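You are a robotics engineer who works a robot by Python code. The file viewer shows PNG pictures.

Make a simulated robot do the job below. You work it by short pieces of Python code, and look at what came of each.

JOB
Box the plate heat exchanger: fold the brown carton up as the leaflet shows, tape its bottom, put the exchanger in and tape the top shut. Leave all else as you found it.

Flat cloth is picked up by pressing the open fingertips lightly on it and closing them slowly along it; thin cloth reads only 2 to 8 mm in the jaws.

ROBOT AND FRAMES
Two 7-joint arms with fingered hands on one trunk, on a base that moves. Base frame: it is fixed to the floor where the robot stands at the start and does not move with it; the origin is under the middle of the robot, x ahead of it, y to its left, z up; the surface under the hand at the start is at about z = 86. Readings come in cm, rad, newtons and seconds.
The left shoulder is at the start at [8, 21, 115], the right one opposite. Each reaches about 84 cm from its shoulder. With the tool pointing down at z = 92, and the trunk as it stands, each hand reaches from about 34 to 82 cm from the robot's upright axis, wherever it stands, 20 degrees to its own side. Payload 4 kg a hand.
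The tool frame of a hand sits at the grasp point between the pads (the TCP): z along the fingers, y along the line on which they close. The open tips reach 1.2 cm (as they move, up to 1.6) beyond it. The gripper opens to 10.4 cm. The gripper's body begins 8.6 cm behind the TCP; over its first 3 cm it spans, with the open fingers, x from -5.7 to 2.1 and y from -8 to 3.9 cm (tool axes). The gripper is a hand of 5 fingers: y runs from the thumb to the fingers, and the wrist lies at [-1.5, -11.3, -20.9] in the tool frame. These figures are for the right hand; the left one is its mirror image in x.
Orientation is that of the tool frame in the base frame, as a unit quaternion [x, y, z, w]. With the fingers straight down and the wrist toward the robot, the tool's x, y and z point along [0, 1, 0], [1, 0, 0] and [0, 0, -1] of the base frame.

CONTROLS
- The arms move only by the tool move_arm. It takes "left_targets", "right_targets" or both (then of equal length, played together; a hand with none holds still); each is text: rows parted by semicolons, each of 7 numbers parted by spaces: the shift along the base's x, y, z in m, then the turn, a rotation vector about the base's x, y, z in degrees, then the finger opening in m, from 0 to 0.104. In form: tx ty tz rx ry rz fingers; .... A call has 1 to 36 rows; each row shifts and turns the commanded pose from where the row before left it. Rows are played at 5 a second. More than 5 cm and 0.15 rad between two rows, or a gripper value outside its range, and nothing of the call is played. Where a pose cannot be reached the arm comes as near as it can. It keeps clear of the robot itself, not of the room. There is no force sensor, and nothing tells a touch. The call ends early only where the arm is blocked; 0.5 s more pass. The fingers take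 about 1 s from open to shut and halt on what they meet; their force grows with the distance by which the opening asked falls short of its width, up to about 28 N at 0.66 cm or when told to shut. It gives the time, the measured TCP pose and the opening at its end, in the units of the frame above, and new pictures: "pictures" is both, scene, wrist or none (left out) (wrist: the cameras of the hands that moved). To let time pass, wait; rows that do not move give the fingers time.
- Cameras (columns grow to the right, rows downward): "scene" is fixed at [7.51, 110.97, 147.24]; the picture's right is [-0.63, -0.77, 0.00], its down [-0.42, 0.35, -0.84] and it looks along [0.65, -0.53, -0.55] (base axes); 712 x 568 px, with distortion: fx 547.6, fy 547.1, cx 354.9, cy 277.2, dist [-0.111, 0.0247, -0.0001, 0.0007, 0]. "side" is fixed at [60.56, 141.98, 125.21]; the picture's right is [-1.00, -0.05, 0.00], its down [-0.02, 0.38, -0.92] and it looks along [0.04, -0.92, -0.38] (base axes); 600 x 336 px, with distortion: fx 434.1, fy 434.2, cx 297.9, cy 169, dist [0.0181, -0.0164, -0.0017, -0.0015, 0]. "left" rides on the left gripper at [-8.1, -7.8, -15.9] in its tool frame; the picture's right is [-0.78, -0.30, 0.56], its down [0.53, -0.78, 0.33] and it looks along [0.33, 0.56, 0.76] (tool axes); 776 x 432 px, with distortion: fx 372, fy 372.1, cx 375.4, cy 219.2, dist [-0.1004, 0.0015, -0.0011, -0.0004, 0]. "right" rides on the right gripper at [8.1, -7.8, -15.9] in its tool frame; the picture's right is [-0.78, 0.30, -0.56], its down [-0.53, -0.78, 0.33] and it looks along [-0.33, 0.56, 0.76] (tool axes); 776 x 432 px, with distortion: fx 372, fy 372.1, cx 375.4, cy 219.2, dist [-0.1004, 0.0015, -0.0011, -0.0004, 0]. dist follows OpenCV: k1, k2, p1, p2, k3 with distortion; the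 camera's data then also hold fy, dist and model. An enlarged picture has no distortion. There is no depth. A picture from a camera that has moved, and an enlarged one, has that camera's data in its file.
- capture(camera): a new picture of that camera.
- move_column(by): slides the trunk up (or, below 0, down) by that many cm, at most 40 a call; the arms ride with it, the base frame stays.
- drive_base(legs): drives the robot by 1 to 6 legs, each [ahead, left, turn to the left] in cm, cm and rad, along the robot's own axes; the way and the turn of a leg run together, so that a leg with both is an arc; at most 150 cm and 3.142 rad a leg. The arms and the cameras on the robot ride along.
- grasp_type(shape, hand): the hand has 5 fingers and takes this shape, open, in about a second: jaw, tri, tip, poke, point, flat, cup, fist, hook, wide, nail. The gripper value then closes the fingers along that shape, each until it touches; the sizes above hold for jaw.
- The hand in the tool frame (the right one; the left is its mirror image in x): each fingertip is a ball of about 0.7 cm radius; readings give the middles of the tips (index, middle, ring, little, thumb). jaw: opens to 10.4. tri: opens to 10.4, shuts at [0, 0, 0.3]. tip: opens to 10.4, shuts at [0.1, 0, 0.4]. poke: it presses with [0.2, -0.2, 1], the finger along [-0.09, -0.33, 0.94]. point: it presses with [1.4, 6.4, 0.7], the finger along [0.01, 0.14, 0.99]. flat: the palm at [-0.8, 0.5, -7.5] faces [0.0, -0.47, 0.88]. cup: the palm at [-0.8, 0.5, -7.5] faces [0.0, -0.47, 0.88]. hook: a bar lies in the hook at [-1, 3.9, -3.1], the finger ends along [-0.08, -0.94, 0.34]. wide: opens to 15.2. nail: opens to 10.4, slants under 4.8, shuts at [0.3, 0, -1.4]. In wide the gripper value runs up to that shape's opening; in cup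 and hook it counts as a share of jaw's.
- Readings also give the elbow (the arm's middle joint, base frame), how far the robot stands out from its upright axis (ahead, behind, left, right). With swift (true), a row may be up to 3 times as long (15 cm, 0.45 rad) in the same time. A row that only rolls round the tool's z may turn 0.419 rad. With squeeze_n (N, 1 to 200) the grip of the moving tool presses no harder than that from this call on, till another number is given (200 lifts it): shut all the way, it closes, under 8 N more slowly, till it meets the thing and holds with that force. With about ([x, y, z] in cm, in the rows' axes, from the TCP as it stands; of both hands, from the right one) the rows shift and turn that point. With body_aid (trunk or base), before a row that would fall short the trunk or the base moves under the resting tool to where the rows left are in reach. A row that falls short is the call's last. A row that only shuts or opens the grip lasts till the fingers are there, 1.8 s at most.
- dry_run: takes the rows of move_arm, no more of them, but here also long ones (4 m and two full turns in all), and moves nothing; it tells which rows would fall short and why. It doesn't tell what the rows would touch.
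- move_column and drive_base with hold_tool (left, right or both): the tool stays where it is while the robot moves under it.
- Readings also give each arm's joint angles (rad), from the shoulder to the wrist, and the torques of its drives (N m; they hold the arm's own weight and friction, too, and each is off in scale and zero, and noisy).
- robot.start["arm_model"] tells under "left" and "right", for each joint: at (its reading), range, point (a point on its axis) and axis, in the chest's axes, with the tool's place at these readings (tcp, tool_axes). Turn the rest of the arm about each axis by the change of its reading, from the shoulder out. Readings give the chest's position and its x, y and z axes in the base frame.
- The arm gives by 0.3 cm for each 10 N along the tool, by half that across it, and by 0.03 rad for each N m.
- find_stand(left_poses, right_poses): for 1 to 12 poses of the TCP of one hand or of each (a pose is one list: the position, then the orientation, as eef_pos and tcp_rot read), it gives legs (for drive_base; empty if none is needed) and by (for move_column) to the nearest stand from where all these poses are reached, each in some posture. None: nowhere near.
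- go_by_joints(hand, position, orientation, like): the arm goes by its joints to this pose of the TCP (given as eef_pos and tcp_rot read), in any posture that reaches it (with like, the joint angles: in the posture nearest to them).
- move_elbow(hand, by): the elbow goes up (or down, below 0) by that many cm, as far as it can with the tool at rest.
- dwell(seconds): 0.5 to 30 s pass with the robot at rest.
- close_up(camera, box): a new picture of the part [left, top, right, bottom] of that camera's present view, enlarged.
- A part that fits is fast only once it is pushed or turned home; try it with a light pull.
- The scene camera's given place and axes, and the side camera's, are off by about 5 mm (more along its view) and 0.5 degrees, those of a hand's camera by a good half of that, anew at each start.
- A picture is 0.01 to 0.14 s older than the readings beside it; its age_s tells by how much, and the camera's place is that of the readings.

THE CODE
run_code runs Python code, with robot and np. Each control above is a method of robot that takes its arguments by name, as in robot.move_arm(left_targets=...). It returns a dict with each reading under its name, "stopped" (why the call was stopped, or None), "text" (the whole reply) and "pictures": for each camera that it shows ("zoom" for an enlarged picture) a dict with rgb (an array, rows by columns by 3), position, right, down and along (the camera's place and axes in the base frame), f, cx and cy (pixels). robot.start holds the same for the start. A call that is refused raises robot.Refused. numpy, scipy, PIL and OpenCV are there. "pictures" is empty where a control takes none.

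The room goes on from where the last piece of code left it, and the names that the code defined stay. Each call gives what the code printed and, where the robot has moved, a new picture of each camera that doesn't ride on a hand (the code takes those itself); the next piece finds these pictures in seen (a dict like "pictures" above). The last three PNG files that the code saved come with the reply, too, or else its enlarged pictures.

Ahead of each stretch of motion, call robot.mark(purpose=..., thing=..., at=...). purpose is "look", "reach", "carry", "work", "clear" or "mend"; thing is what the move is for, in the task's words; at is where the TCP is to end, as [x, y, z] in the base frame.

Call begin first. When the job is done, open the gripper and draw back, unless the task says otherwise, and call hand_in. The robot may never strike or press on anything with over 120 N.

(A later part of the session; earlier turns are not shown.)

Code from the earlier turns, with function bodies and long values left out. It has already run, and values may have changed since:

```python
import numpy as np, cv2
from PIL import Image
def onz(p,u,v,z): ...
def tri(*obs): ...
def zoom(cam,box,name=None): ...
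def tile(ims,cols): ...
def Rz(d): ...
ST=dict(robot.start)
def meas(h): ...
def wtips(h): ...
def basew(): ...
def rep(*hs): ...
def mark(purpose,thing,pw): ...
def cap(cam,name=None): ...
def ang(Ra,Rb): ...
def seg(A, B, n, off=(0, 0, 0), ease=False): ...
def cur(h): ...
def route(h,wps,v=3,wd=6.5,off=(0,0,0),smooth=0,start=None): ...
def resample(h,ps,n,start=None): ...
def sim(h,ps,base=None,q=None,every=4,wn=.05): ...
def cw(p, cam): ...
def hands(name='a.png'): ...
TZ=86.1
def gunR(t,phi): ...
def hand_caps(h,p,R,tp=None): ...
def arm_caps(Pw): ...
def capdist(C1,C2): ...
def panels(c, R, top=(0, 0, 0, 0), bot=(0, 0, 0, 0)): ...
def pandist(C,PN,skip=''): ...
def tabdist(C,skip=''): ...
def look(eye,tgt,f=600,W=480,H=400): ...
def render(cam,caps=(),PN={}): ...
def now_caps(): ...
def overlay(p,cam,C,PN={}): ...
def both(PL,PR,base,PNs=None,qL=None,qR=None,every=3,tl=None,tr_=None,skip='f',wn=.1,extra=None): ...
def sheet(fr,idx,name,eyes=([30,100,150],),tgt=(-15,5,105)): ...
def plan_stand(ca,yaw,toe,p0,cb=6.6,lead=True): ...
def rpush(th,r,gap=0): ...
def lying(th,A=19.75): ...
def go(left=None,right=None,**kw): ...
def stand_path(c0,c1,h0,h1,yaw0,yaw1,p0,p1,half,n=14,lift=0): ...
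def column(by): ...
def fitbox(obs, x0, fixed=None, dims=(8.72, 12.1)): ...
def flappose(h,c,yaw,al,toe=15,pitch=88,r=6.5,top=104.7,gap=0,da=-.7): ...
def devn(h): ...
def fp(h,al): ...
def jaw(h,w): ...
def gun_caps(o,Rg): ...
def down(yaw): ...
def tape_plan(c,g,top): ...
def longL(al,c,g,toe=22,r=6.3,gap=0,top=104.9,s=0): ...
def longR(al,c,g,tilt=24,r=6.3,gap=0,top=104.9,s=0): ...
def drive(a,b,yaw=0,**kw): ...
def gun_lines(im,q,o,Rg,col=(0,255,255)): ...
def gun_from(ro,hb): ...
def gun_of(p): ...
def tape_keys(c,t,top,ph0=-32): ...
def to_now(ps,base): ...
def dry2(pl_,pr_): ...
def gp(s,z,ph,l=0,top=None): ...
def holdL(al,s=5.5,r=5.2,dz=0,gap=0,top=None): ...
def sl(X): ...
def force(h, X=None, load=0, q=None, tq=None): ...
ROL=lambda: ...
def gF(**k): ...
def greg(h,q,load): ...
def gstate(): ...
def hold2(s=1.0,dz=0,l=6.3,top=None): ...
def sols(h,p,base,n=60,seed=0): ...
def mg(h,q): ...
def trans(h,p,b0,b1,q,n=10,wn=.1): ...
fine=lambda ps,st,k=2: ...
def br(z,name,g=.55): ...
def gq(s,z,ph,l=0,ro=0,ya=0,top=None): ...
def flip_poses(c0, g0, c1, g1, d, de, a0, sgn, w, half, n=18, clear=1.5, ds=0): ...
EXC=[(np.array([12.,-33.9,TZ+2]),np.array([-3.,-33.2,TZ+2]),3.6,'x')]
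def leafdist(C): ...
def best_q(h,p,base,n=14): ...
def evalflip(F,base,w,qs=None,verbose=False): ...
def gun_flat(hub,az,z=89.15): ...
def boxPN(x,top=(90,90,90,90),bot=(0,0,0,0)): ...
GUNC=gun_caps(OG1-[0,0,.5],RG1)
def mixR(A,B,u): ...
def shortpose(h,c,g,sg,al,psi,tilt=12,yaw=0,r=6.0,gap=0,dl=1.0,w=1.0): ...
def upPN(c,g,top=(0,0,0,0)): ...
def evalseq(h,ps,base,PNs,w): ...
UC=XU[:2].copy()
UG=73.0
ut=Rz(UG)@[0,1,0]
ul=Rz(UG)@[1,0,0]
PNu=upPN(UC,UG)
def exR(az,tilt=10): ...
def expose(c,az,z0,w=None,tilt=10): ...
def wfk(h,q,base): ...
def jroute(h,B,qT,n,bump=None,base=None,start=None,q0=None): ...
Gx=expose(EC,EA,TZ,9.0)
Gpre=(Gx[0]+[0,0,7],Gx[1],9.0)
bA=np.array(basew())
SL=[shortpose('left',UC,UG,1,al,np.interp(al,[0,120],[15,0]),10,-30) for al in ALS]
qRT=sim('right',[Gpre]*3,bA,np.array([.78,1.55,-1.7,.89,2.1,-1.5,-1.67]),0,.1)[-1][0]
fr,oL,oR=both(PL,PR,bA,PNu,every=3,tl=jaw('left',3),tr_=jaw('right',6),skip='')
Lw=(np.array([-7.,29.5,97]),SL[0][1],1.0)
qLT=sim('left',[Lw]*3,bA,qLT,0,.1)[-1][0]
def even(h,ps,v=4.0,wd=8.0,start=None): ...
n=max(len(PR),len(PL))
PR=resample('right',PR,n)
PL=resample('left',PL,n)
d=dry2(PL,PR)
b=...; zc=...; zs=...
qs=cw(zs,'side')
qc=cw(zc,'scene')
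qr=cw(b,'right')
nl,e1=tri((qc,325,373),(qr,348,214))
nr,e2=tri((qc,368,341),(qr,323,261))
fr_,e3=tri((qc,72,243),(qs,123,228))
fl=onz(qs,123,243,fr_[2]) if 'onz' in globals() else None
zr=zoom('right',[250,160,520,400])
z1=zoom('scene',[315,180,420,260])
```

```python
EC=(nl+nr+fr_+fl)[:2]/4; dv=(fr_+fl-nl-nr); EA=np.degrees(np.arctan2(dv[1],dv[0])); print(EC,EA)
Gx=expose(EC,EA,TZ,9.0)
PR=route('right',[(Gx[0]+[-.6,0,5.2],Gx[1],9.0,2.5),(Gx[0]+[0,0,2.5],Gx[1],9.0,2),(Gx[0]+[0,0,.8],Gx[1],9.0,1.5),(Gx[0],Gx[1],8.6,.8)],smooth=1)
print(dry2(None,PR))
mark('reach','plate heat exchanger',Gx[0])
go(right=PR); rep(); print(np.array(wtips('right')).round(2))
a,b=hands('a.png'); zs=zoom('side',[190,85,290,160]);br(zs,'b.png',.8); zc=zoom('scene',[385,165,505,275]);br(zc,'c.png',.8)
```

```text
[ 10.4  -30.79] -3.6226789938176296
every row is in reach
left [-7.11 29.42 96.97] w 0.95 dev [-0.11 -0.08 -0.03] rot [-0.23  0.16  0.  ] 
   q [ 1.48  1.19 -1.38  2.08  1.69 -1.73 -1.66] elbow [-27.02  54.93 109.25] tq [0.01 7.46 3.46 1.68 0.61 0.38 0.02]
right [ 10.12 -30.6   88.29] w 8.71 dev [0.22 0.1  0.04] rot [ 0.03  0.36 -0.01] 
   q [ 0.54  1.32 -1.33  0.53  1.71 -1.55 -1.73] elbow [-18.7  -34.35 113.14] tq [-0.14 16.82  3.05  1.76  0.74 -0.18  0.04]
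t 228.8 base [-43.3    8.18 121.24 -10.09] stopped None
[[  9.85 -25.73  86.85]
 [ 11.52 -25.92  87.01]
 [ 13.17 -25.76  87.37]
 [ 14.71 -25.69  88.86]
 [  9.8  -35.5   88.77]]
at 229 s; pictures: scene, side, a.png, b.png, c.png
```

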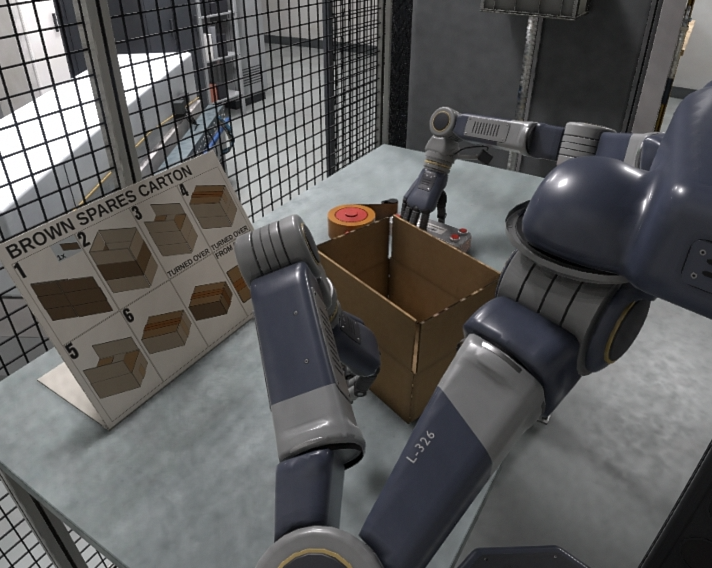

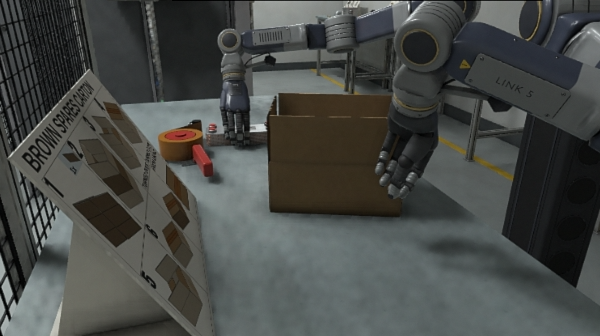

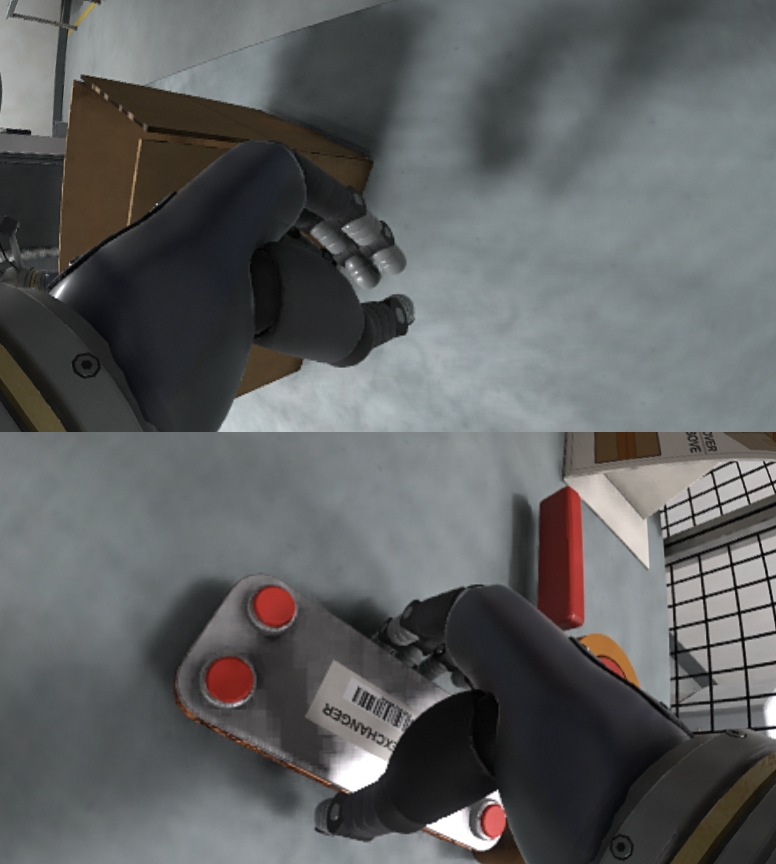

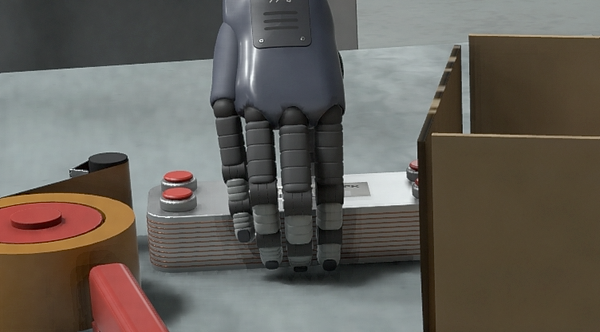

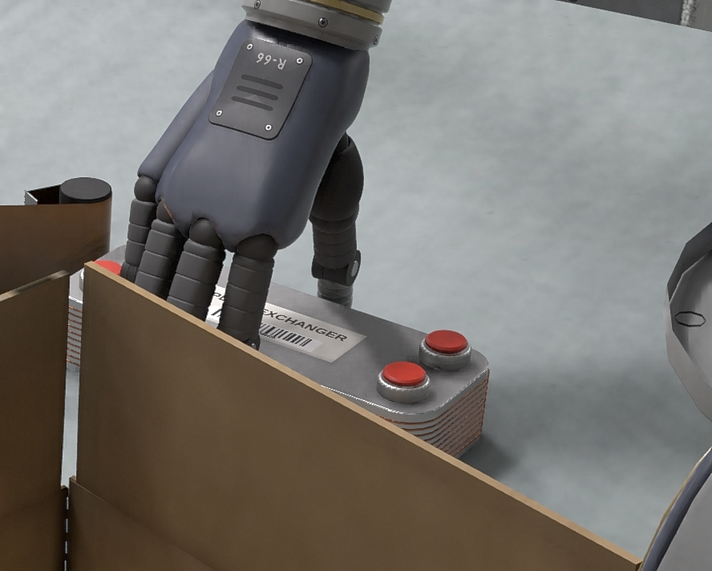

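```python
c=cur('right')
go(right=[(c[0],c[1],0.0)],squeeze_n=200); rep(); print(np.array(wtips('right')).round(2))
b0_=cap('right'); M0=meas('right')
mark('carry','plate heat exchanger: into the carton',np.array([*UC,TZ+2.9]))
go(right=[(c[0]+[-.1,0,.7],c[1],0.0),(c[0]+[-.3,0,1.8],c[1],0.0),(c[0]+[-.7,0,3.2],c[1],0.0)]); rep(); print(force('right'))
b1_=cap('right'); tile([Image.fromarray(b0_['rgb']),Image.fromarray(b1_['rgb'])],1).save('a.png'); zs=zoom('side',[190,85,290,160]);br(zs,'b.png',.8)
```

```text
left [-7.11 29.41 96.97] w 0.95 dev [-0.11 -0.09 -0.03] rot [-0.08  0.22  0.06] 
   q [ 1.48  1.19 -1.38  2.08  1.69 -1.73 -1.66] elbow [-27.02  54.93 109.25] tq [0.04 7.28 3.46 1.67 0.64 0.38 0.02]
right [ 10.13 -30.58  88.3 ] w 6.21 dev [0.23 0.12 0.05] rot [0.26 0.35 0.22] 
   q [ 0.54  1.32 -1.33  0.53  1.71 -1.55 -1.74] elbow [-18.7  -34.35 113.14] tq [-0.17 16.49  3.49  2.11  0.63 -0.27  0.14]
t 230.5 base [-43.29   8.17 121.24 -10.09] stopped None
[[  9.76 -26.68  87.21]
 [ 11.53 -26.72  87.33]
 [ 13.18 -26.8   87.55]
 [ 14.6  -26.83  88.82]
 [  9.88 -34.64  88.66]]
left [-7.11 29.38 96.98] w 0.95 dev [-0.11 -0.12 -0.02] rot [-0.08  0.22  0.06] 
   q [ 1.48  1.19 -1.37  2.09  1.7  -1.73 -1.65] elbow [-26.81  54.95 109.24] tq [-0.62  7.17  3.5   1.39  0.63  0.43  0.02]
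right [  9.29 -30.68  91.73] w 5.98 dev [0.09 0.02 0.28] rot [-0.2   0.39 -0.13] 
   q [ 0.61  1.38 -1.36  0.65  1.76 -1.58 -1.65] elbow [-19.8  -36.21 114.83] tq [-0.64 20.04  5.42  2.35  1.3  -0.26  0.03]
t 231.6 base [-43.25   8.23 120.87 -10.09] stopped None
[-0.17  0.24 -8.15]
at 232 s; pictures: scene, side, a.png, b.png
```

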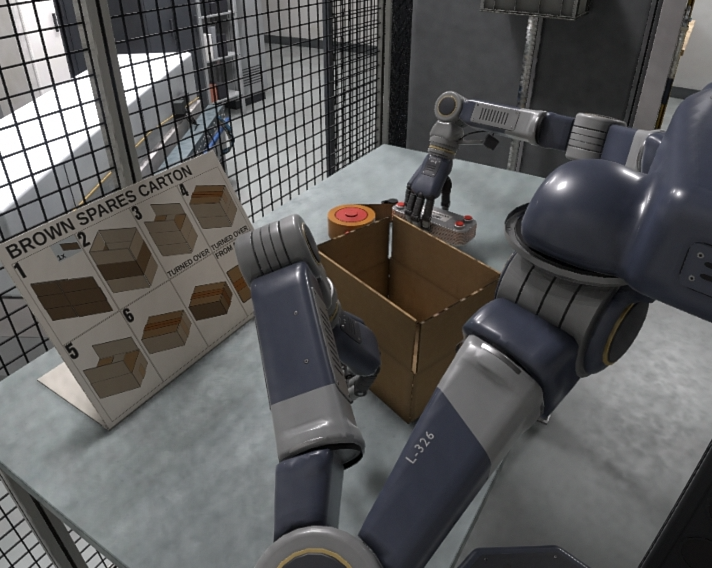

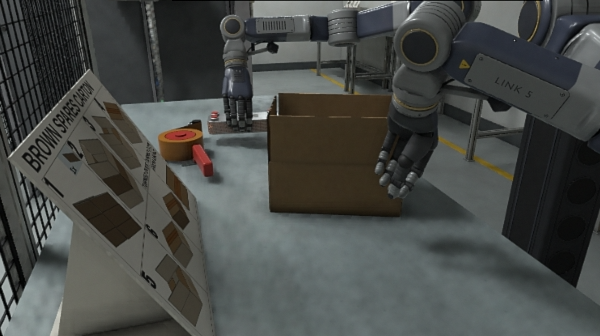

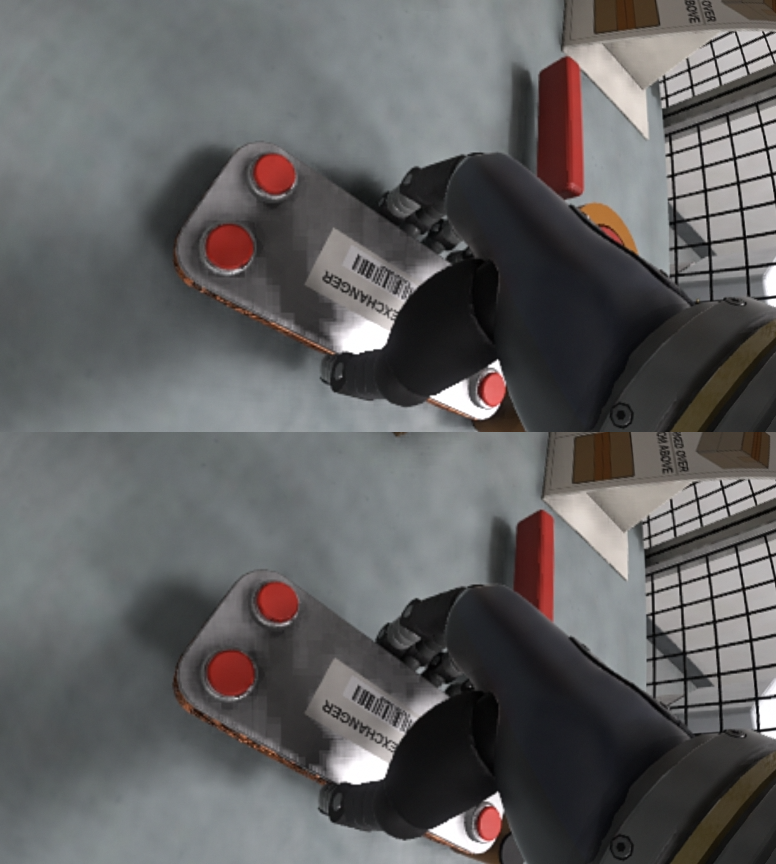

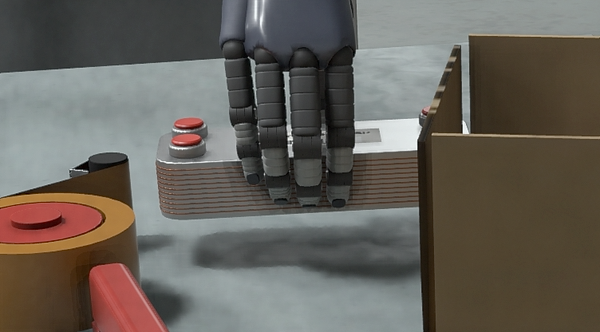

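```python
EXT=M0[1].T@(np.array([*EC,TZ])-M0[0]); EXR=M0[1].T@Rz(EA)
def expl(c,az,z0,w=0.0): R=Rz(az)@EXR.T;return (np.array([c[0],c[1],z0])-R@EXT,R,w)
def excaps(p):
    o=p[0]+p[1]@EXT;R=p[1]@EXR;return [(o+R@[-8.2,y,1.5],o+R@[8.2,y,1.5],1.7,'x') for y in(-1.7,1.7)]
column(9); 
ECi=UC+ul[:2]*.9; AZ=UG-90
Pin=expl(ECi,AZ,TZ+.65); Pab=expl(ECi,AZ,106.3)
c=cur('right')
PR=route('right',[(c[0]+[-3,3,7],mixR(c[1],Pab[1],.2),0.0),(Pab[0]+[3,-14,3],mixR(c[1],Pab[1],.8),0.0),(Pab[0]+[0,-2.5,2],Pab[1],0.0,3),Pab],v=4,smooth=2)
PD=seg(Pab,Pin,8)
L_=[cur('left')]*len(PR+PD)
fr,oL,oR=both(L_,PR+PD,basew(),{k:v for k,v in PNu.items() if k[0]!='b'},every=2,tl=jaw('left',1),tr_=jaw('right',6.3),skip='w',extra=lambda i:excaps((PR+PD)[i]))
d=dry2(None,PR+PD);print(d)
if d.startswith('every'):
    go(right=PR); rep()
    a,b=hands('a.png'); zs=zoom('side',[240,30,440,180]);br(zs,'b.png',.8); zc=zoom('scene',[300,150,520,350]);br(zc,'c.png',.8)
```

```text
0 L 0.34(j6) R 0.42(j6) LR (31.6, 'uu') body (21.3, 'ab') tab (14.2, 'x') boxL [('t1', (6.4, 'f'))] boxR [('t0', (18.8, 'f'))]
2 L 0.36(j1) R 0.41(j6) LR (31.6, 'uu') body (21.2, 'ab') tab (18.3, 'x') boxL [('t1', (6.4, 'f'))] boxR [('t0', (16.2, 'f'))]
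4 L 0.36(j1) R 0.47(j6) LR (31.6, 'uu') body (21.1, 'ab') tab (18.3, 'f') boxL [('t1', (6.4, 'f'))] boxR [('t0', (11.1, 'f'))]
6 L 0.36(j1) R 0.55(j6) LR (30.9, 'fx') body (21.1, 'ab') tab (18.3, 'f') boxL [('t1', (6.4, 'f'))] boxR [('t0', (5.8, 'f'))]
8 L 0.36(j1) R 0.62(j6) LR (23.5, 'fx') body (21.1, 'ab') tab (18.3, 'f') boxL [('t1', (6.4, 'f'))] boxR [('t0', (3.8, 'x'))]
10 L 0.36(j1) R 0.67(j6) LR (17.3, 'fx') body (21.0, 'ab') tab (18.3, 'f') boxL [('t1', (6.4, 'f'))] boxR [('t0', (3.4, 'x'))]
12 L 0.35(j1) R 0.69(j2) LR (11.8, 'fx') body (19.0, 'cb') tab (18.3, 'f') boxL [('t1', (6.4, 'f'))] boxR [('t2', (3.1, 'x'))]
14 L 0.35(j1) R 0.77(j2) LR (9.3, 'ff') body (19.4, 'cb') tab (17.6, 'x') boxL [('t1', (6.4, 'f'))] boxR [('t2', (1.9, 'x'))]
16 L 0.35(j1) R 0.85(j6) LR (10.5, 'ff') body (21.0, 'ab') tab (12.7, 'x') boxL [('t1', (6.4, 'f'))] boxR [('t1', (0.4, 'f'))]
18 L 0.35(j1) R 0.92(j6) LR (11.9, 'fp') body (21.0, 'ab') tab (7.8, 'x') boxL [('t1', (6.4, 'f'))] boxR [('t1', (0.3, 'f'))]
20 L 0.35(j1) R 0.92(j3) LR (14.6, 'fp') body (21.0, 'ab') tab (2.9, 'x') boxL [('t1', (6.4, 'f'))] boxR [('w1', (0.3, 'f'))]
21 L 0.35(j1) R 0.91(j3) LR (15.4, 'fc') body (21.0, 'ab') tab (0.5, 'x') boxL [('t1', (6.4, 'f'))] boxR [('w1', (0.3, 'f'))]
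every row is in reach
left [ -7.1   29.44 105.98] w 0.95 dev [-0.1  -0.06 -0.02] rot [-0.23  0.18  0.03] 
   q [ 1.48  1.2  -1.38  2.09  1.7  -1.72 -1.65] elbow [-26.76  55.08 118.61] tq [-0.46  7.49  3.51  1.76  0.65  0.39  0.04]
right [ -3.65   8.22 108.55] w 5.95 dev [0.44 0.12 0.05] rot [0.19 0.21 0.22] 
   q [ 0.27  1.49 -1.45  1.66  1.54 -1.22 -0.07] elbow [-13.38 -28.15 127.19] tq [-0.11 13.41  8.23  1.46  0.3   1.33  0.01]
t 237.2 base [-43.26   8.23 129.9  -10.09] stopped None
at 237 s; pictures: scene, side, a.png, b.png, c.png
```

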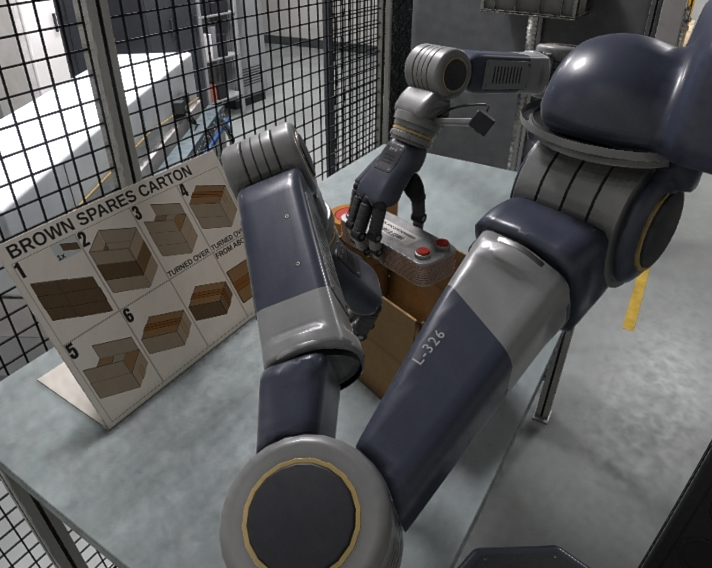

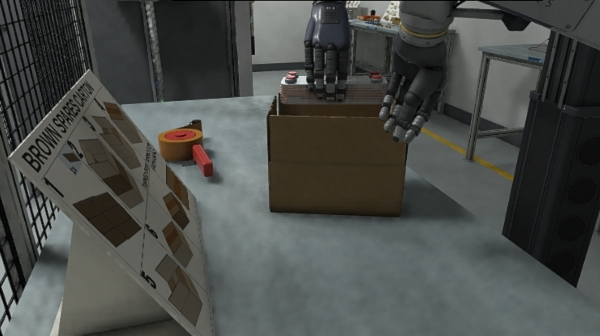

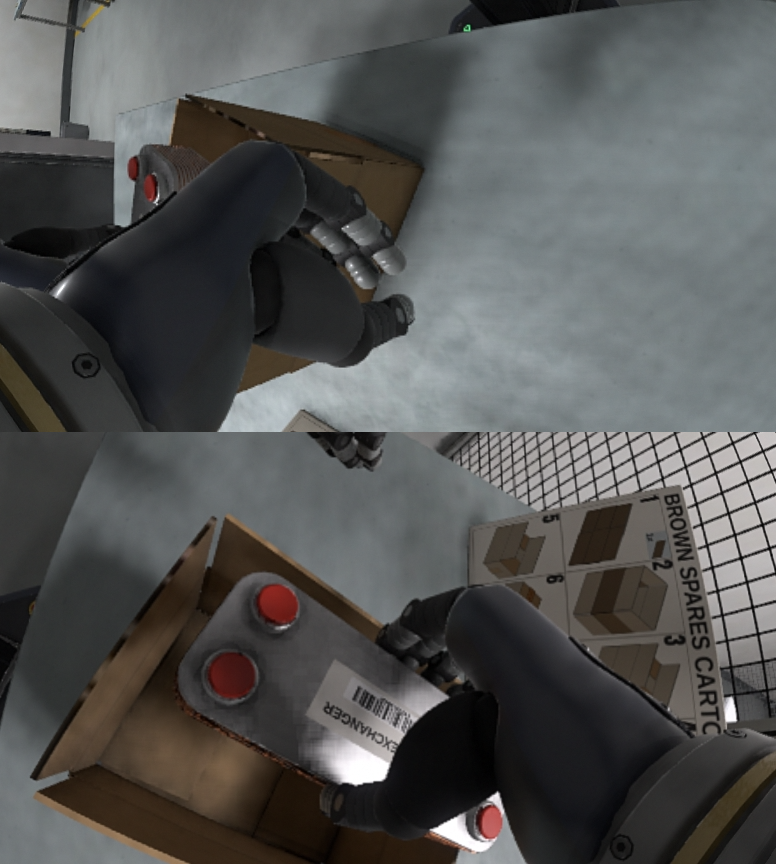

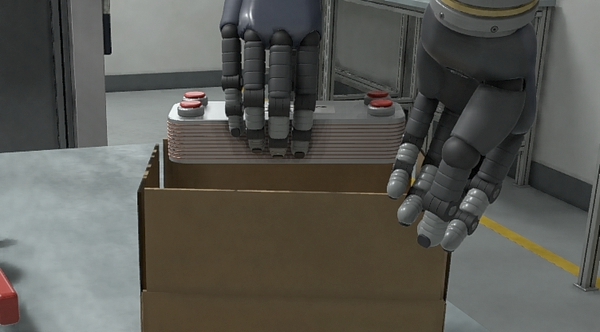

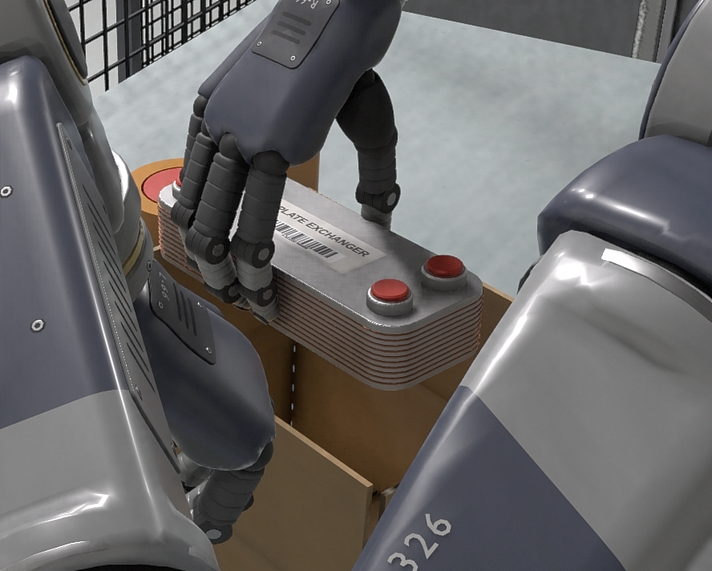

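```python
qs=cw(zs,'side');qc=cw(zc,'scene');qr=cw(b,'right');Ru=Rz(UG);loc=lambda X:Ru.T@(np.array(X)-[*UC,TZ])
P1,e1=tri((qc,391,289),(qr,278,172),(qs,381,102));P2,e2=tri((qc,445,264),(qr,232,243),(qs,377,93));P3,e3=tri((qr,488,390),(qs,194,94))
print(loc(P1),loc(P2),loc(P3),e1,e2,e3); print(np.array([loc(x) for x in wtips('right')]).round(1))
```

```text
[ 2.96  7.09 24.68] [-0.63  7.1  24.76] [-0.76 -8.06 24.37] [0.02 0.02 0.02] [0.01 0.03 0.03] [0.08 0.08]
[[ 5.2  0.5 21.4]
 [ 5.3 -1.2 21.5]
 [ 5.3 -2.8 21.7]
 [ 5.4 -4.3 22.9]
 [-2.7 -0.2 22.8]]
at 237 s; pictures: none, as the robot has not moved
```

```python
c=cur('right'); p0=c[0]-ul*.6+ut*.45
PR=[(p0-[0,0,z]+ul*l,c[1],0.0) for z,l in[(.6,0),(2.5,0),(5.2,0),(8.2,0),(11.2,0),(14,.1),(16.2,.25),(17.8,.4),(18.7,.45),(19.2,.45),(19.55,.45)]]
go(right=PR); rep(); print(force('right'))
a,b=hands('a.png'); zs=zoom('side',[240,60,440,230]);br(zs,'b.png',.8); zc=zoom('scene',[300,150,520,350]);br(zc,'c.png',.8)
```

```text
left [ -7.11  29.45 105.99] w 0.95 dev [-0.11 -0.05 -0.01] rot [-0.23  0.18  0.03] 
   q [ 1.48  1.2  -1.37  2.09  1.7  -1.72 -1.65] elbow [-26.59  55.15 118.56] tq [-0.1   7.14  3.38  1.43  0.61  0.37  0.02]
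right [-4.54  8.02 89.2 ] w 5.92 dev [ 0.03 -0.06  0.25] rot [0.16 0.1  0.23] 
   q [ 0.28  1.14 -1.79  1.51  1.22 -0.88 -0.16] elbow [-15.77 -27.56 117.69] tq [ 0.22 11.73  6.9   4.55  0.16  1.18  0.15]
t 239.7 base [-43.34   8.42 129.87 -10.09] stopped None
[-0.15 -0.22 -5.51]
at 240 s; pictures: scene, side, a.png, b.png, c.png
```

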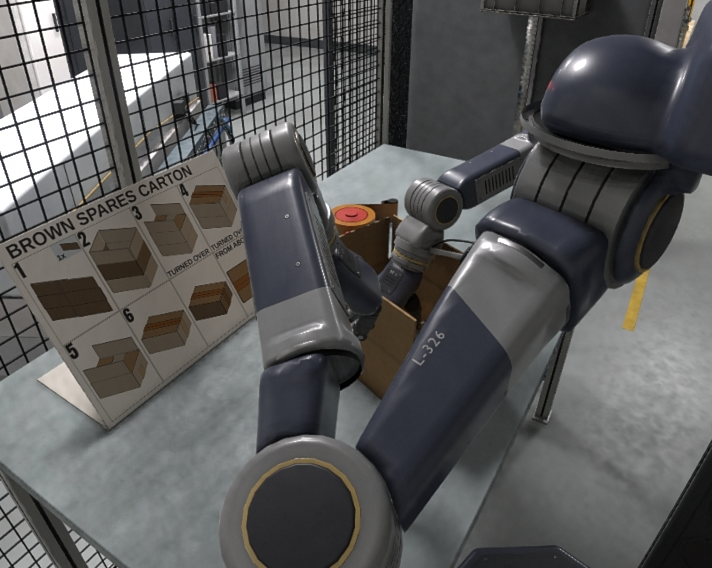

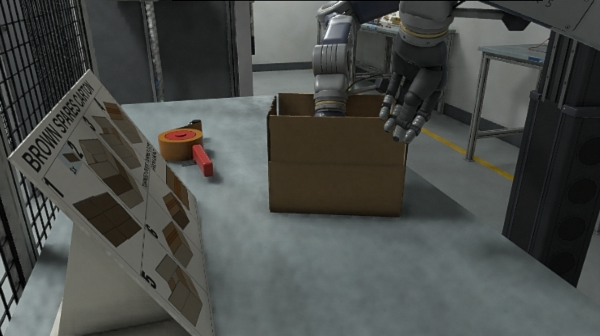

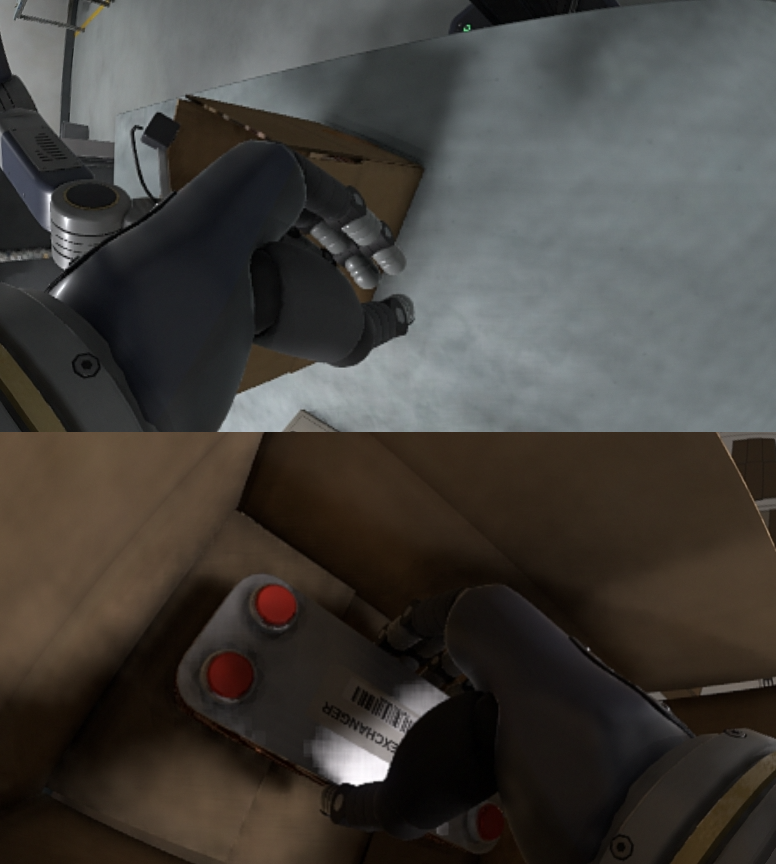

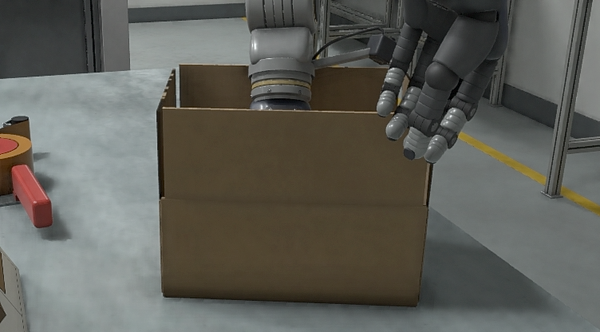

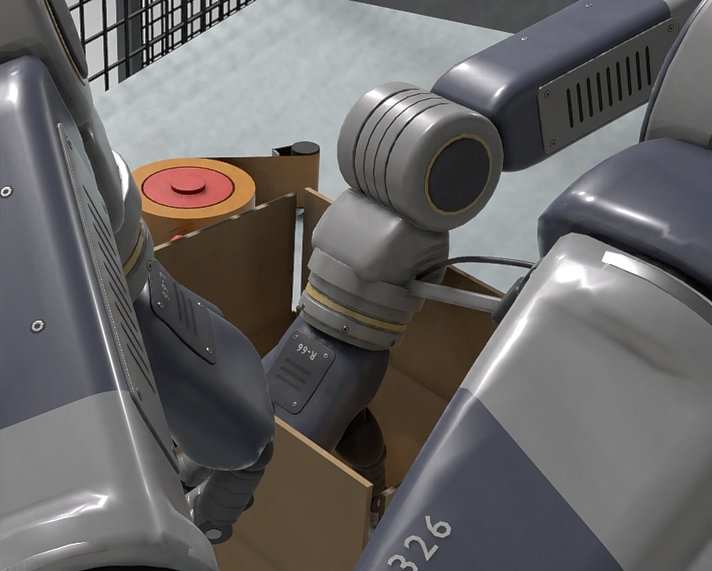

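```python
ALS=list(range(0,131,10))
def SP(al,gap=0):
    L=shortpose('left',UC,UG,1,al,np.interp(al,[0,130],[15,-3]),10,-30,gap=gap,dl=0)
    R=shortpose('right',UC,UG,-1,al,np.interp(al,[0,130],[14,-16]),10,0,gap=gap,dl=.5)
    return L,R
S_=[SP(al) for al in ALS];SL=[s[0] for s in S_];SR=[s[1] for s in S_];Lp,Rp=SP(0,1.3)
c=cur('right');c0=(c[0]-[0,0,.25],c[1],7.9)
PR=route('right',[(c0[0]+[0,0,3]-ul*.2,c[1],7.9,2),(c0[0]+[0,0,8]-ul*.5,c[1],7.5),(c0[0]+[0,0,17]-ul*.5-ut*3,c[1],3),(np.r_[Rp[0][:2],109.5]+ut*5,mixR(c[1],Rp[1],.7),1),(Rp[0]+[0,0,5.5],Rp[1],1),Rp],v=3.8,smooth=1,start=c0)
cl=cur('left');PL=resample('left',route('left',[(Lp[0]+ut*2.5+ul*8+[0,0,3],Lp[1],1.0),Lp],v=3,smooth=2),len(PR))
nb=lambda P:{k:v for k,v in P.items() if k[0]!='b'}
fr,oL,oR=both(PL,PR,basew(),nb(PNu),every=2,tl=jaw('left',1),tr_=lambda i:jaw('right',PR[i][2]),skip='')
print()
PNs=[nb(upPN(UC,UG,(0,0,al,al))) for al in ALS]
fr2,oL2,oR2=both(SL,SR,basew(),PNs,oL[-1][0],oR[-1][0],every=1,tl=jaw('left',1),tr_=jaw('right',1),skip='f')
for i in(0,4,9,13):
    for h,p,k in(('left',SL[i],'t3'),('right',SR[i],'t2')):
        print(ALS[i],h,[round(pandist([c_],{k:PNs[i][k]})[k][0],1) for c_ in hand_caps(h,*p[:2],jaw(h,1))[:10]],pandist(hand_caps(h,*p[:2],jaw(h,1)),{k:v for k,v in PNs[i].items() if k in('t0','t1','w2','w3')}))
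sheet(fr2,[0,5,9,13],'a.png',eyes=([20,90,135],),tgt=(-5,7,103))
print(dry2(resample('left',PL,16)+SL,resample('right',PR,16)+SR))
```

```text
0 L 0.35(j6) R 0.81(j3) LR (14.4, 'fc') body (20.3, 'ab') tab (2.2, 'f') boxL [('t1', (5.4, 'f'))] boxR [('w1', (0.3, 'f'))]
2 L 0.32(j1) R 0.90(j3) LR (12.5, 'fp') body (18.0, 'ab') tab (6.2, 'f') boxL [('t1', (3.7, 'f'))] boxR [('t1', (0.6, 'f'))]
4 L 0.22(j4) R 0.86(j6) LR (12.3, 'ff') body (15.3, 'ab') tab (11.8, 'f') boxL [('t1', (2.6, 'f'))] boxR [('t1', (1.0, 'f'))]
6 L 0.12(j4) R 0.75(j6) LR (15.6, 'ff') body (12.6, 'ab') tab (16.6, 'f') boxL [('t3', (2.2, 'f'))] boxR [('t1', (3.1, 'f'))]
8 L 0.06(j4) R 0.63(j6) LR (21.6, 'ff') body (10.6, 'ab') tab (15.9, 'f') boxL [('t3', (2.8, 'f'))] boxR [('t2', (2.4, 'f'))]
10 L 0.05(j4) R 0.53(j6) LR (25.2, 'ac') body (9.8, 'ab') tab (14.9, 'f') boxL [('t3', (2.6, 'f'))] boxR [('t2', (2.5, 'f'))]
12 L 0.09(j4) R 0.53(j6) LR (25.6, 'ac') body (9.9, 'ab') tab (13.8, 'f') boxL [('t3', (1.8, 'f'))] boxR [('t2', (1.3, 'f'))]
13 L 0.11(j4) R 0.56(j6) LR (24.5, 'ac') body (10.2, 'ab') tab (13.2, 'f') boxL [('t3', (1.3, 'f'))] boxR [('t2', (1.3, 'f'))]

0 L 0.16(j4) R 0.57(j6) LR (22.2, 'wc') body (11.3, 'ab') tab (13.2, 'f') boxL [('t3', (2.9, 'p'))] boxR [('t2', (3.8, 'p'))]
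1 L 0.21(j4) R 0.60(j6) LR (19.2, 'wc') body (12.6, 'ab') tab (13.5, 'f') boxL [('t3', (3.3, 'p'))] boxR [('t2', (4.1, 'p'))]
2 L 0.26(j4) R 0.63(j6) LR (16.2, 'wc') body (14.0, 'ab') tab (13.7, 'f') boxL [('t3', (3.8, 'p'))] boxR [('t2', (4.4, 'p'))]
3 L 0.33(j4) R 0.67(j6) LR (13.1, 'wc') body (15.1, 'cb') tab (13.7, 'f') boxL [('t3', (4.3, 'p'))] boxR [('t2', (4.8, 'p'))]
4 L 0.39(j4) R 0.70(j6) LR (10.2, 'wc') body (16.0, 'cb') tab (13.7, 'f') boxL [('t3', (4.9, 'p'))] boxR [('t1', (5.0, 'p'))]
5 L 0.45(j4) R 0.73(j6) LR (7.6, 'wc') body (17.2, 'cb') tab (13.4, 'f') boxL [('t0', (5.0, 'p'))] boxR [('t1', (4.6, 'p'))]
6 L 0.52(j4) R 0.76(j6) LR (5.4, 'wc') body (18.5, 'cb') tab (12.9, 'f') boxL [('t0', (4.5, 'p'))] boxR [('t1', (4.3, 'p'))]
7 L 0.58(j4) R 0.80(j6) LR (3.7, 'wc') body (19.9, 'cb') tab (12.2, 'f') boxL [('t0', (3.9, 'p'))] boxR [('t1', (3.9, 'p'))]
8 L 0.64(j4) R 0.83(j6) LR (2.7, 'wc') body (21.3, 'cb') tab (11.4, 'f') boxL [('t0', (3.4, 'p'))] boxR [('t1', (3.7, 'p'))]
9 L 0.70(j6) R 0.85(j6) LR (2.3, 'wc') body (22.6, 'cb') tab (10.4, 'f') boxL [('t0', (3.1, 'p'))] boxR [('t1', (3.6, 'p'))]
10 L 0.69(j6) R 0.88(j6) LR (2.0, 'ww') body (23.8, 'cb') tab (9.2, 'f') boxL [('t0', (2.9, 'p'))] boxR [('t1', (3.7, 'p'))]
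11 L 0.69(j6) R 0.90(j6) LR (0.9, 'ww') body (24.8, 'cb') tab (8.0, 'f') boxL [('t0', (2.8, 'p'))] boxR [('t0', (2.8, 'w'))]
12 L 0.68(j6) R 0.93(j6) LR (0.3, 'pf') body (24.9, 'cb') tab (6.6, 'f') boxL [('t0', (2.8, 'p'))] boxR [('t0', (1.7, 'w'))]
13 L 0.68(j6) R 0.92(j4) LR (0.2, 'ww') body (24.2, 'cb') tab (5.3, 'f') boxL [('t1', (2.4, 'w'))] boxR [('t0', (0.8, 'w'))]
0 left [5.4, 3.4, 4.0, 1.9, 2.7, 0.8, 1.8, -0.0, 2.7, 1.7] {'t1': (4.0, 'f'), 'w3': (4.0, 'f'), 't0': (5.4, 'f')}
0 right [0.5, -0.0, 2.2, 1.6, 3.9, 3.3, 5.7, 5.1, 1.8, 0.6] {'t1': (4.2, 'f'), 'w2': (5.1, 'f'), 't0': (6.1, 'f')}
40 left [4.6, 1.5, 3.5, 0.6, 2.8, -0.0, 2.7, 0.2, 4.0, 0.7] {'t1': (3.1, 'f'), 'w3': (3.2, 'f'), 't0': (3.6, 'f')}
40 right [1.9, -0.0, 2.9, 1.2, 4.4, 2.6, 6.2, 4.5, 3.3, 0.7] {'t1': (3.6, 'f'), 'w2': (4.3, 'f'), 't0': (5.4, 'f')}
90 left [2.7, -0.1, 2.5, 0.0, 2.9, 0.4, 3.8, 1.7, 4.7, 0.5] {'t0': (2.2, 'f'), 'w3': (3.8, 'f'), 't1': (4.3, 'f')}
90 right [2.7, -0.1, 2.7, 0.1, 3.2, 0.7, 4.3, 2.1, 4.6, 0.4] {'w2': (2.8, 'f'), 't1': (3.1, 'f'), 't0': (4.9, 'w')}
130 left [1.2, -0.1, 1.9, 0.8, 3.0, 1.9, 4.4, 3.5, 4.2, 1.3] {'t0': (1.9, 'f'), 't1': (2.4, 'w'), 'w3': (2.6, 'f')}
130 right [3.5, 1.0, 2.5, 0.2, 2.2, -0.1, 2.3, 0.4, 5.1, 1.1] {'t0': (0.8, 'w'), 'w2': (2.9, 'f'), 't1': (3.5, 'f')}
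left hand would fall short: row 11, 12, 13 (row 11: the arm would meet the robot's body; short by 0.3 cm and 0.0 rad; another posture of the arm reaches the last pose; with body_aid the robot looks for a place from which the rows are in reach)
at 240 s; pictures: scene, side, a.png
```

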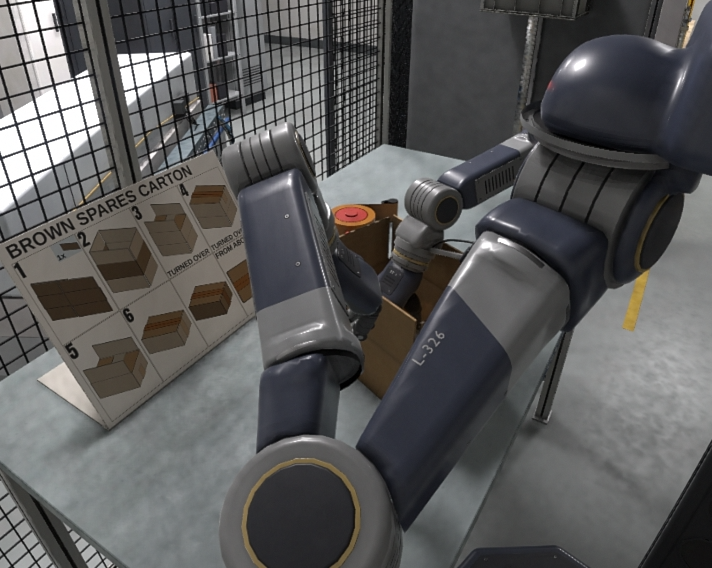

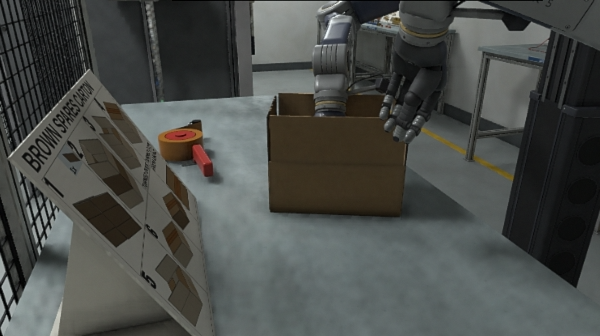

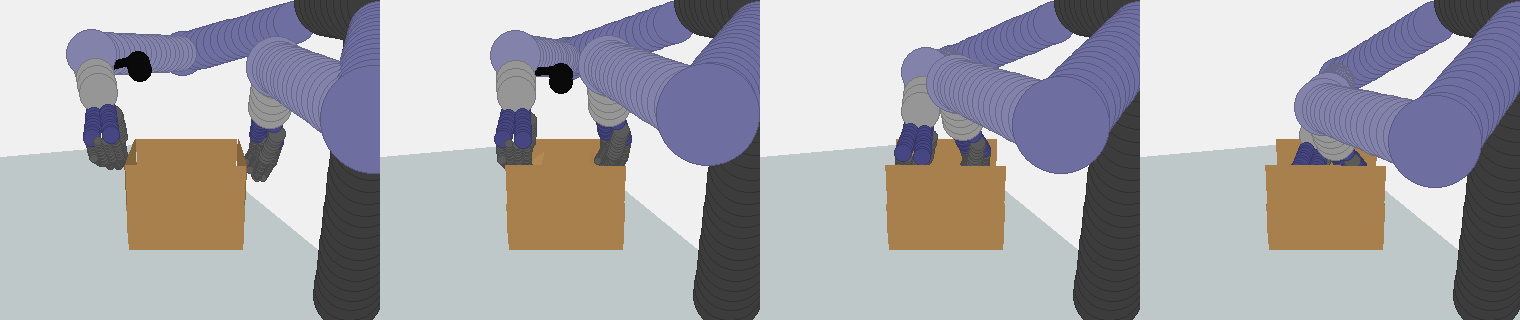

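```python
def SP(al,gap=0):
    L=shortpose('left',UC,UG,1,al,np.interp(al,[0,130],[9,5]),np.interp(al,[0,130],[6,10]),np.interp(al,[0,130],[-35,-12]),gap=gap,dl=0)
    R=shortpose('right',UC,UG,-1,al,np.interp(al,[0,130],[14,-9]),10,0,gap=gap,dl=.5)
    return L,R
S_=[SP(al) for al in ALS];SL=[s[0] for s in S_];SR=[s[1] for s in S_];Lp,Rp=SP(0,1.2)
PR=route('right',[(c0[0]+[0,0,3]-ul*.2,c[1],7.9,2),(c0[0]+[0,0,8]-ul*.5,c[1],7.5),(c0[0]+[0,0,17]-ul*.5-ut*3,c[1],3),(np.r_[Rp[0][:2],109.5]+ut*5,mixR(c[1],Rp[1],.7),1),(Rp[0]+[0,0,5.5],Rp[1],1),Rp],v=3.8,smooth=1,start=c0)
PL=resample('left',route('left',[(Lp[0]+ut*1+ul*10+[0,0,1.5],Lp[1],1.0),Lp],v=3,smooth=1),len(PR))
fr,oL,oR=both(PL,PR,basew(),nb(PNu),every=2,tl=jaw('left',1),tr_=lambda i:jaw('right',PR[i][2]),skip='')
print()
fr2,oL2,oR2=both(SL,SR,basew(),PNs,oL[-1][0],oR[-1][0],every=2,tl=jaw('left',1),tr_=jaw('right',1),skip='f')
for i in(0,4,9,13):
    for h,p,k in(('left',SL[i],'t3'),('right',SR[i],'t2')):
        print(ALS[i],h,[round(pandist([c_],{k:PNs[i][k]})[k][0],1) for c_ in hand_caps(h,*p[:2],jaw(h,1))[:10]],pandist(hand_caps(h,*p[:2],jaw(h,1)),{k:v for k,v in PNs[i].items() if k in('t0','t1','w2','w3')}))
print(dry2(PL+SL,PR+SR))
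```

```text
0 L 0.35(j6) R 0.81(j3) LR (14.4, 'fc') body (20.7, 'ab') tab (2.2, 'f') boxL [('t1', (5.3, 'f'))] boxR [('w1', (0.3, 'f'))]
2 L 0.35(j1) R 0.90(j3) LR (12.3, 'fp') body (19.4, 'ab') tab (6.2, 'f') boxL [('t1', (3.3, 'f'))] boxR [('t1', (0.6, 'f'))]
4 L 0.32(j4) R 0.86(j6) LR (12.3, 'ff') body (18.0, 'ab') tab (11.8, 'f') boxL [('t1', (2.2, 'f'))] boxR [('t1', (1.0, 'f'))]
6 L 0.27(j4) R 0.75(j6) LR (15.8, 'ff') body (16.7, 'ab') tab (15.2, 'f') boxL [('t3', (2.0, 'f'))] boxR [('t1', (3.1, 'f'))]
8 L 0.24(j4) R 0.63(j6) LR (19.5, 'ac') body (15.5, 'ab') tab (14.6, 'f') boxL [('t3', (1.9, 'f'))] boxR [('t2', (2.4, 'f'))]
10 L 0.23(j4) R 0.53(j6) LR (21.8, 'ac') body (14.7, 'ab') tab (14.2, 'f') boxL [('t3', (1.6, 'f'))] boxR [('t2', (2.5, 'f'))]
12 L 0.24(j4) R 0.53(j6) LR (22.2, 'ac') body (14.2, 'ab') tab (13.8, 'f') boxL [('t3', (1.3, 'f'))] boxR [('t2', (1.2, 'f'))]
13 L 0.25(j4) R 0.56(j6) LR (21.4, 'ac') body (14.1, 'ab') tab (13.6, 'f') boxL [('t3', (1.2, 'f'))] boxR [('t2', (1.2, 'f'))]

0 L 0.29(j4) R 0.57(j6) LR (19.4, 'ac') body (15.1, 'cb') tab (13.6, 'f') boxL [('t3', (2.6, 'p'))] boxR [('t2', (3.8, 'p'))]
2 L 0.35(j4) R 0.62(j6) LR (15.4, 'ac') body (15.7, 'cb') tab (13.8, 'f') boxL [('t3', (3.6, 'p'))] boxR [('t2', (4.5, 'p'))]
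4 L 0.42(j4) R 0.68(j6) LR (10.9, 'wc') body (16.7, 'cb') tab (13.6, 'f') boxL [('t3', (4.7, 'p'))] boxR [('t1', (4.9, 'p'))]
6 L 0.49(j4) R 0.74(j6) LR (6.9, 'wc') body (18.1, 'cb') tab (12.9, 'f') boxL [('t0', (4.9, 'p'))] boxR [('t1', (4.3, 'p'))]
8 L 0.57(j4) R 0.79(j6) LR (4.0, 'wc') body (19.9, 'cb') tab (11.3, 'f') boxL [('t0', (3.9, 'p'))] boxR [('t1', (3.7, 'p'))]
10 L 0.63(j4) R 0.85(j6) LR (3.1, 'wc') body (21.5, 'cb') tab (9.3, 'f') boxL [('t0', (3.5, 'p'))] boxR [('t1', (3.7, 'p'))]
12 L 0.64(j4) R 0.90(j6) LR (1.6, 'pf') body (22.4, 'cb') tab (6.7, 'f') boxL [('t1', (2.4, 'w'))] boxR [('t0', (1.8, 'w'))]
13 L 0.64(j4) R 0.93(j6) LR (1.6, 'pf') body (22.6, 'cb') tab (5.4, 'f') boxL [('t1', (1.8, 'w'))] boxR [('t0', (0.8, 'w'))]
0 left [5.3, 3.4, 4.0, 2.0, 2.7, 0.9, 1.7, -0.0, 1.8, 1.5] {'t1': (3.3, 'f'), 'w3': (4.2, 'f'), 't0': (5.6, 'f')}
0 right [0.5, -0.0, 2.2, 1.6, 3.9, 3.3, 5.7, 5.1, 1.8, 0.6] {'t1': (4.2, 'f'), 'w2': (5.1, 'f'), 't0': (6.1, 'f')}
40 left [4.6, 1.6, 3.5, 0.6, 2.8, -0.0, 2.6, 0.1, 3.9, 0.7] {'t1': (2.8, 'f'), 'w3': (3.1, 'f'), 't0': (3.9, 'f')}
40 right [1.9, -0.0, 3.0, 1.1, 4.4, 2.5, 6.1, 4.4, 3.4, 0.7] {'t1': (3.6, 'f'), 'w2': (4.2, 'f'), 't0': (5.4, 'f')}
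90 left [2.7, -0.1, 2.6, 0.1, 3.1, 0.7, 4.2, 2.1, 4.6, 0.5] {'t0': (2.6, 'f'), 'w3': (4.1, 'f'), 't1': (4.2, 'f')}
90 right [2.7, -0.1, 2.6, -0.0, 2.9, 0.4, 3.9, 1.7, 4.6, 0.4] {'w2': (2.5, 'f'), 't1': (3.2, 'f'), 't0': (4.8, 'w')}
130 left [1.4, -0.1, 2.4, 1.1, 3.8, 2.4, 5.5, 4.3, 3.4, 1.0] {'t1': (1.8, 'w'), 't0': (2.8, 'f'), 'w3': (3.1, 'f')}
130 right [3.7, 1.4, 2.6, 0.4, 2.0, -0.1, 2.0, 0.2, 5.1, 1.4] {'t0': (0.8, 'w'), 'w2': (3.1, 'f'), 't1': (3.6, 'f')}
every row is in reach
at 240 s; pictures: scene, side
```

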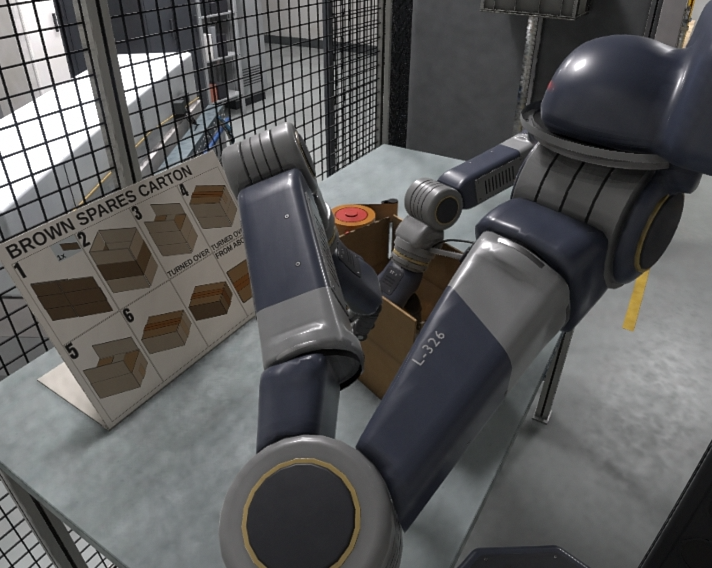

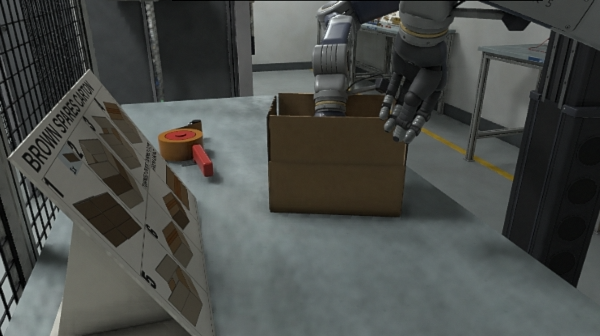

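```python
go(right=[(c0[0],c0[1],0.0),c0]); print(force('right'),ST['right_gripper_width'] if 'right_gripper_width' in ST else '')
b0_=cap('right')
mark('reach','carton: the two short top flaps',Rp[0])
go(left=PL,right=PR); rep()
a,b=cap('left'),cap('right'); tile([br(b0_,None,.6),br(a,None,.7),br(b,None,.7)],1).save('a.png'); zs=zoom('side',[220,50,450,230]);br(zs,'b.png',.8)
```

```text
[-0.12  0.44  0.23] 
left [-18.88  15.19 101.01] w 0.95 dev [-0.15  0.04 -0.08] rot [-0.02  0.04  0.03] 
   q [ 1.07  0.98 -1.66  2.34  1.41 -1.59 -1.08] elbow [-18.18  48.22 112.86] tq [ 0.41  4.98  2.28  3.28  0.62  0.73 -0.05]
right [  9.95   2.4  103.31] w 0.86 dev [0.12 0.05 0.47] rot [0.07 0.17 0.05] 
   q [ 0.07  1.4  -1.38  0.76  1.81 -1.41 -0.76] elbow [-11.42 -22.97 124.18] tq [ 0.42 16.87  4.01  2.13  0.63  0.33  0.11]
t 244.3 base [-43.25   8.14 129.79 -10.09] stopped None
at 244 s; pictures: scene, side, a.png, b.png
```

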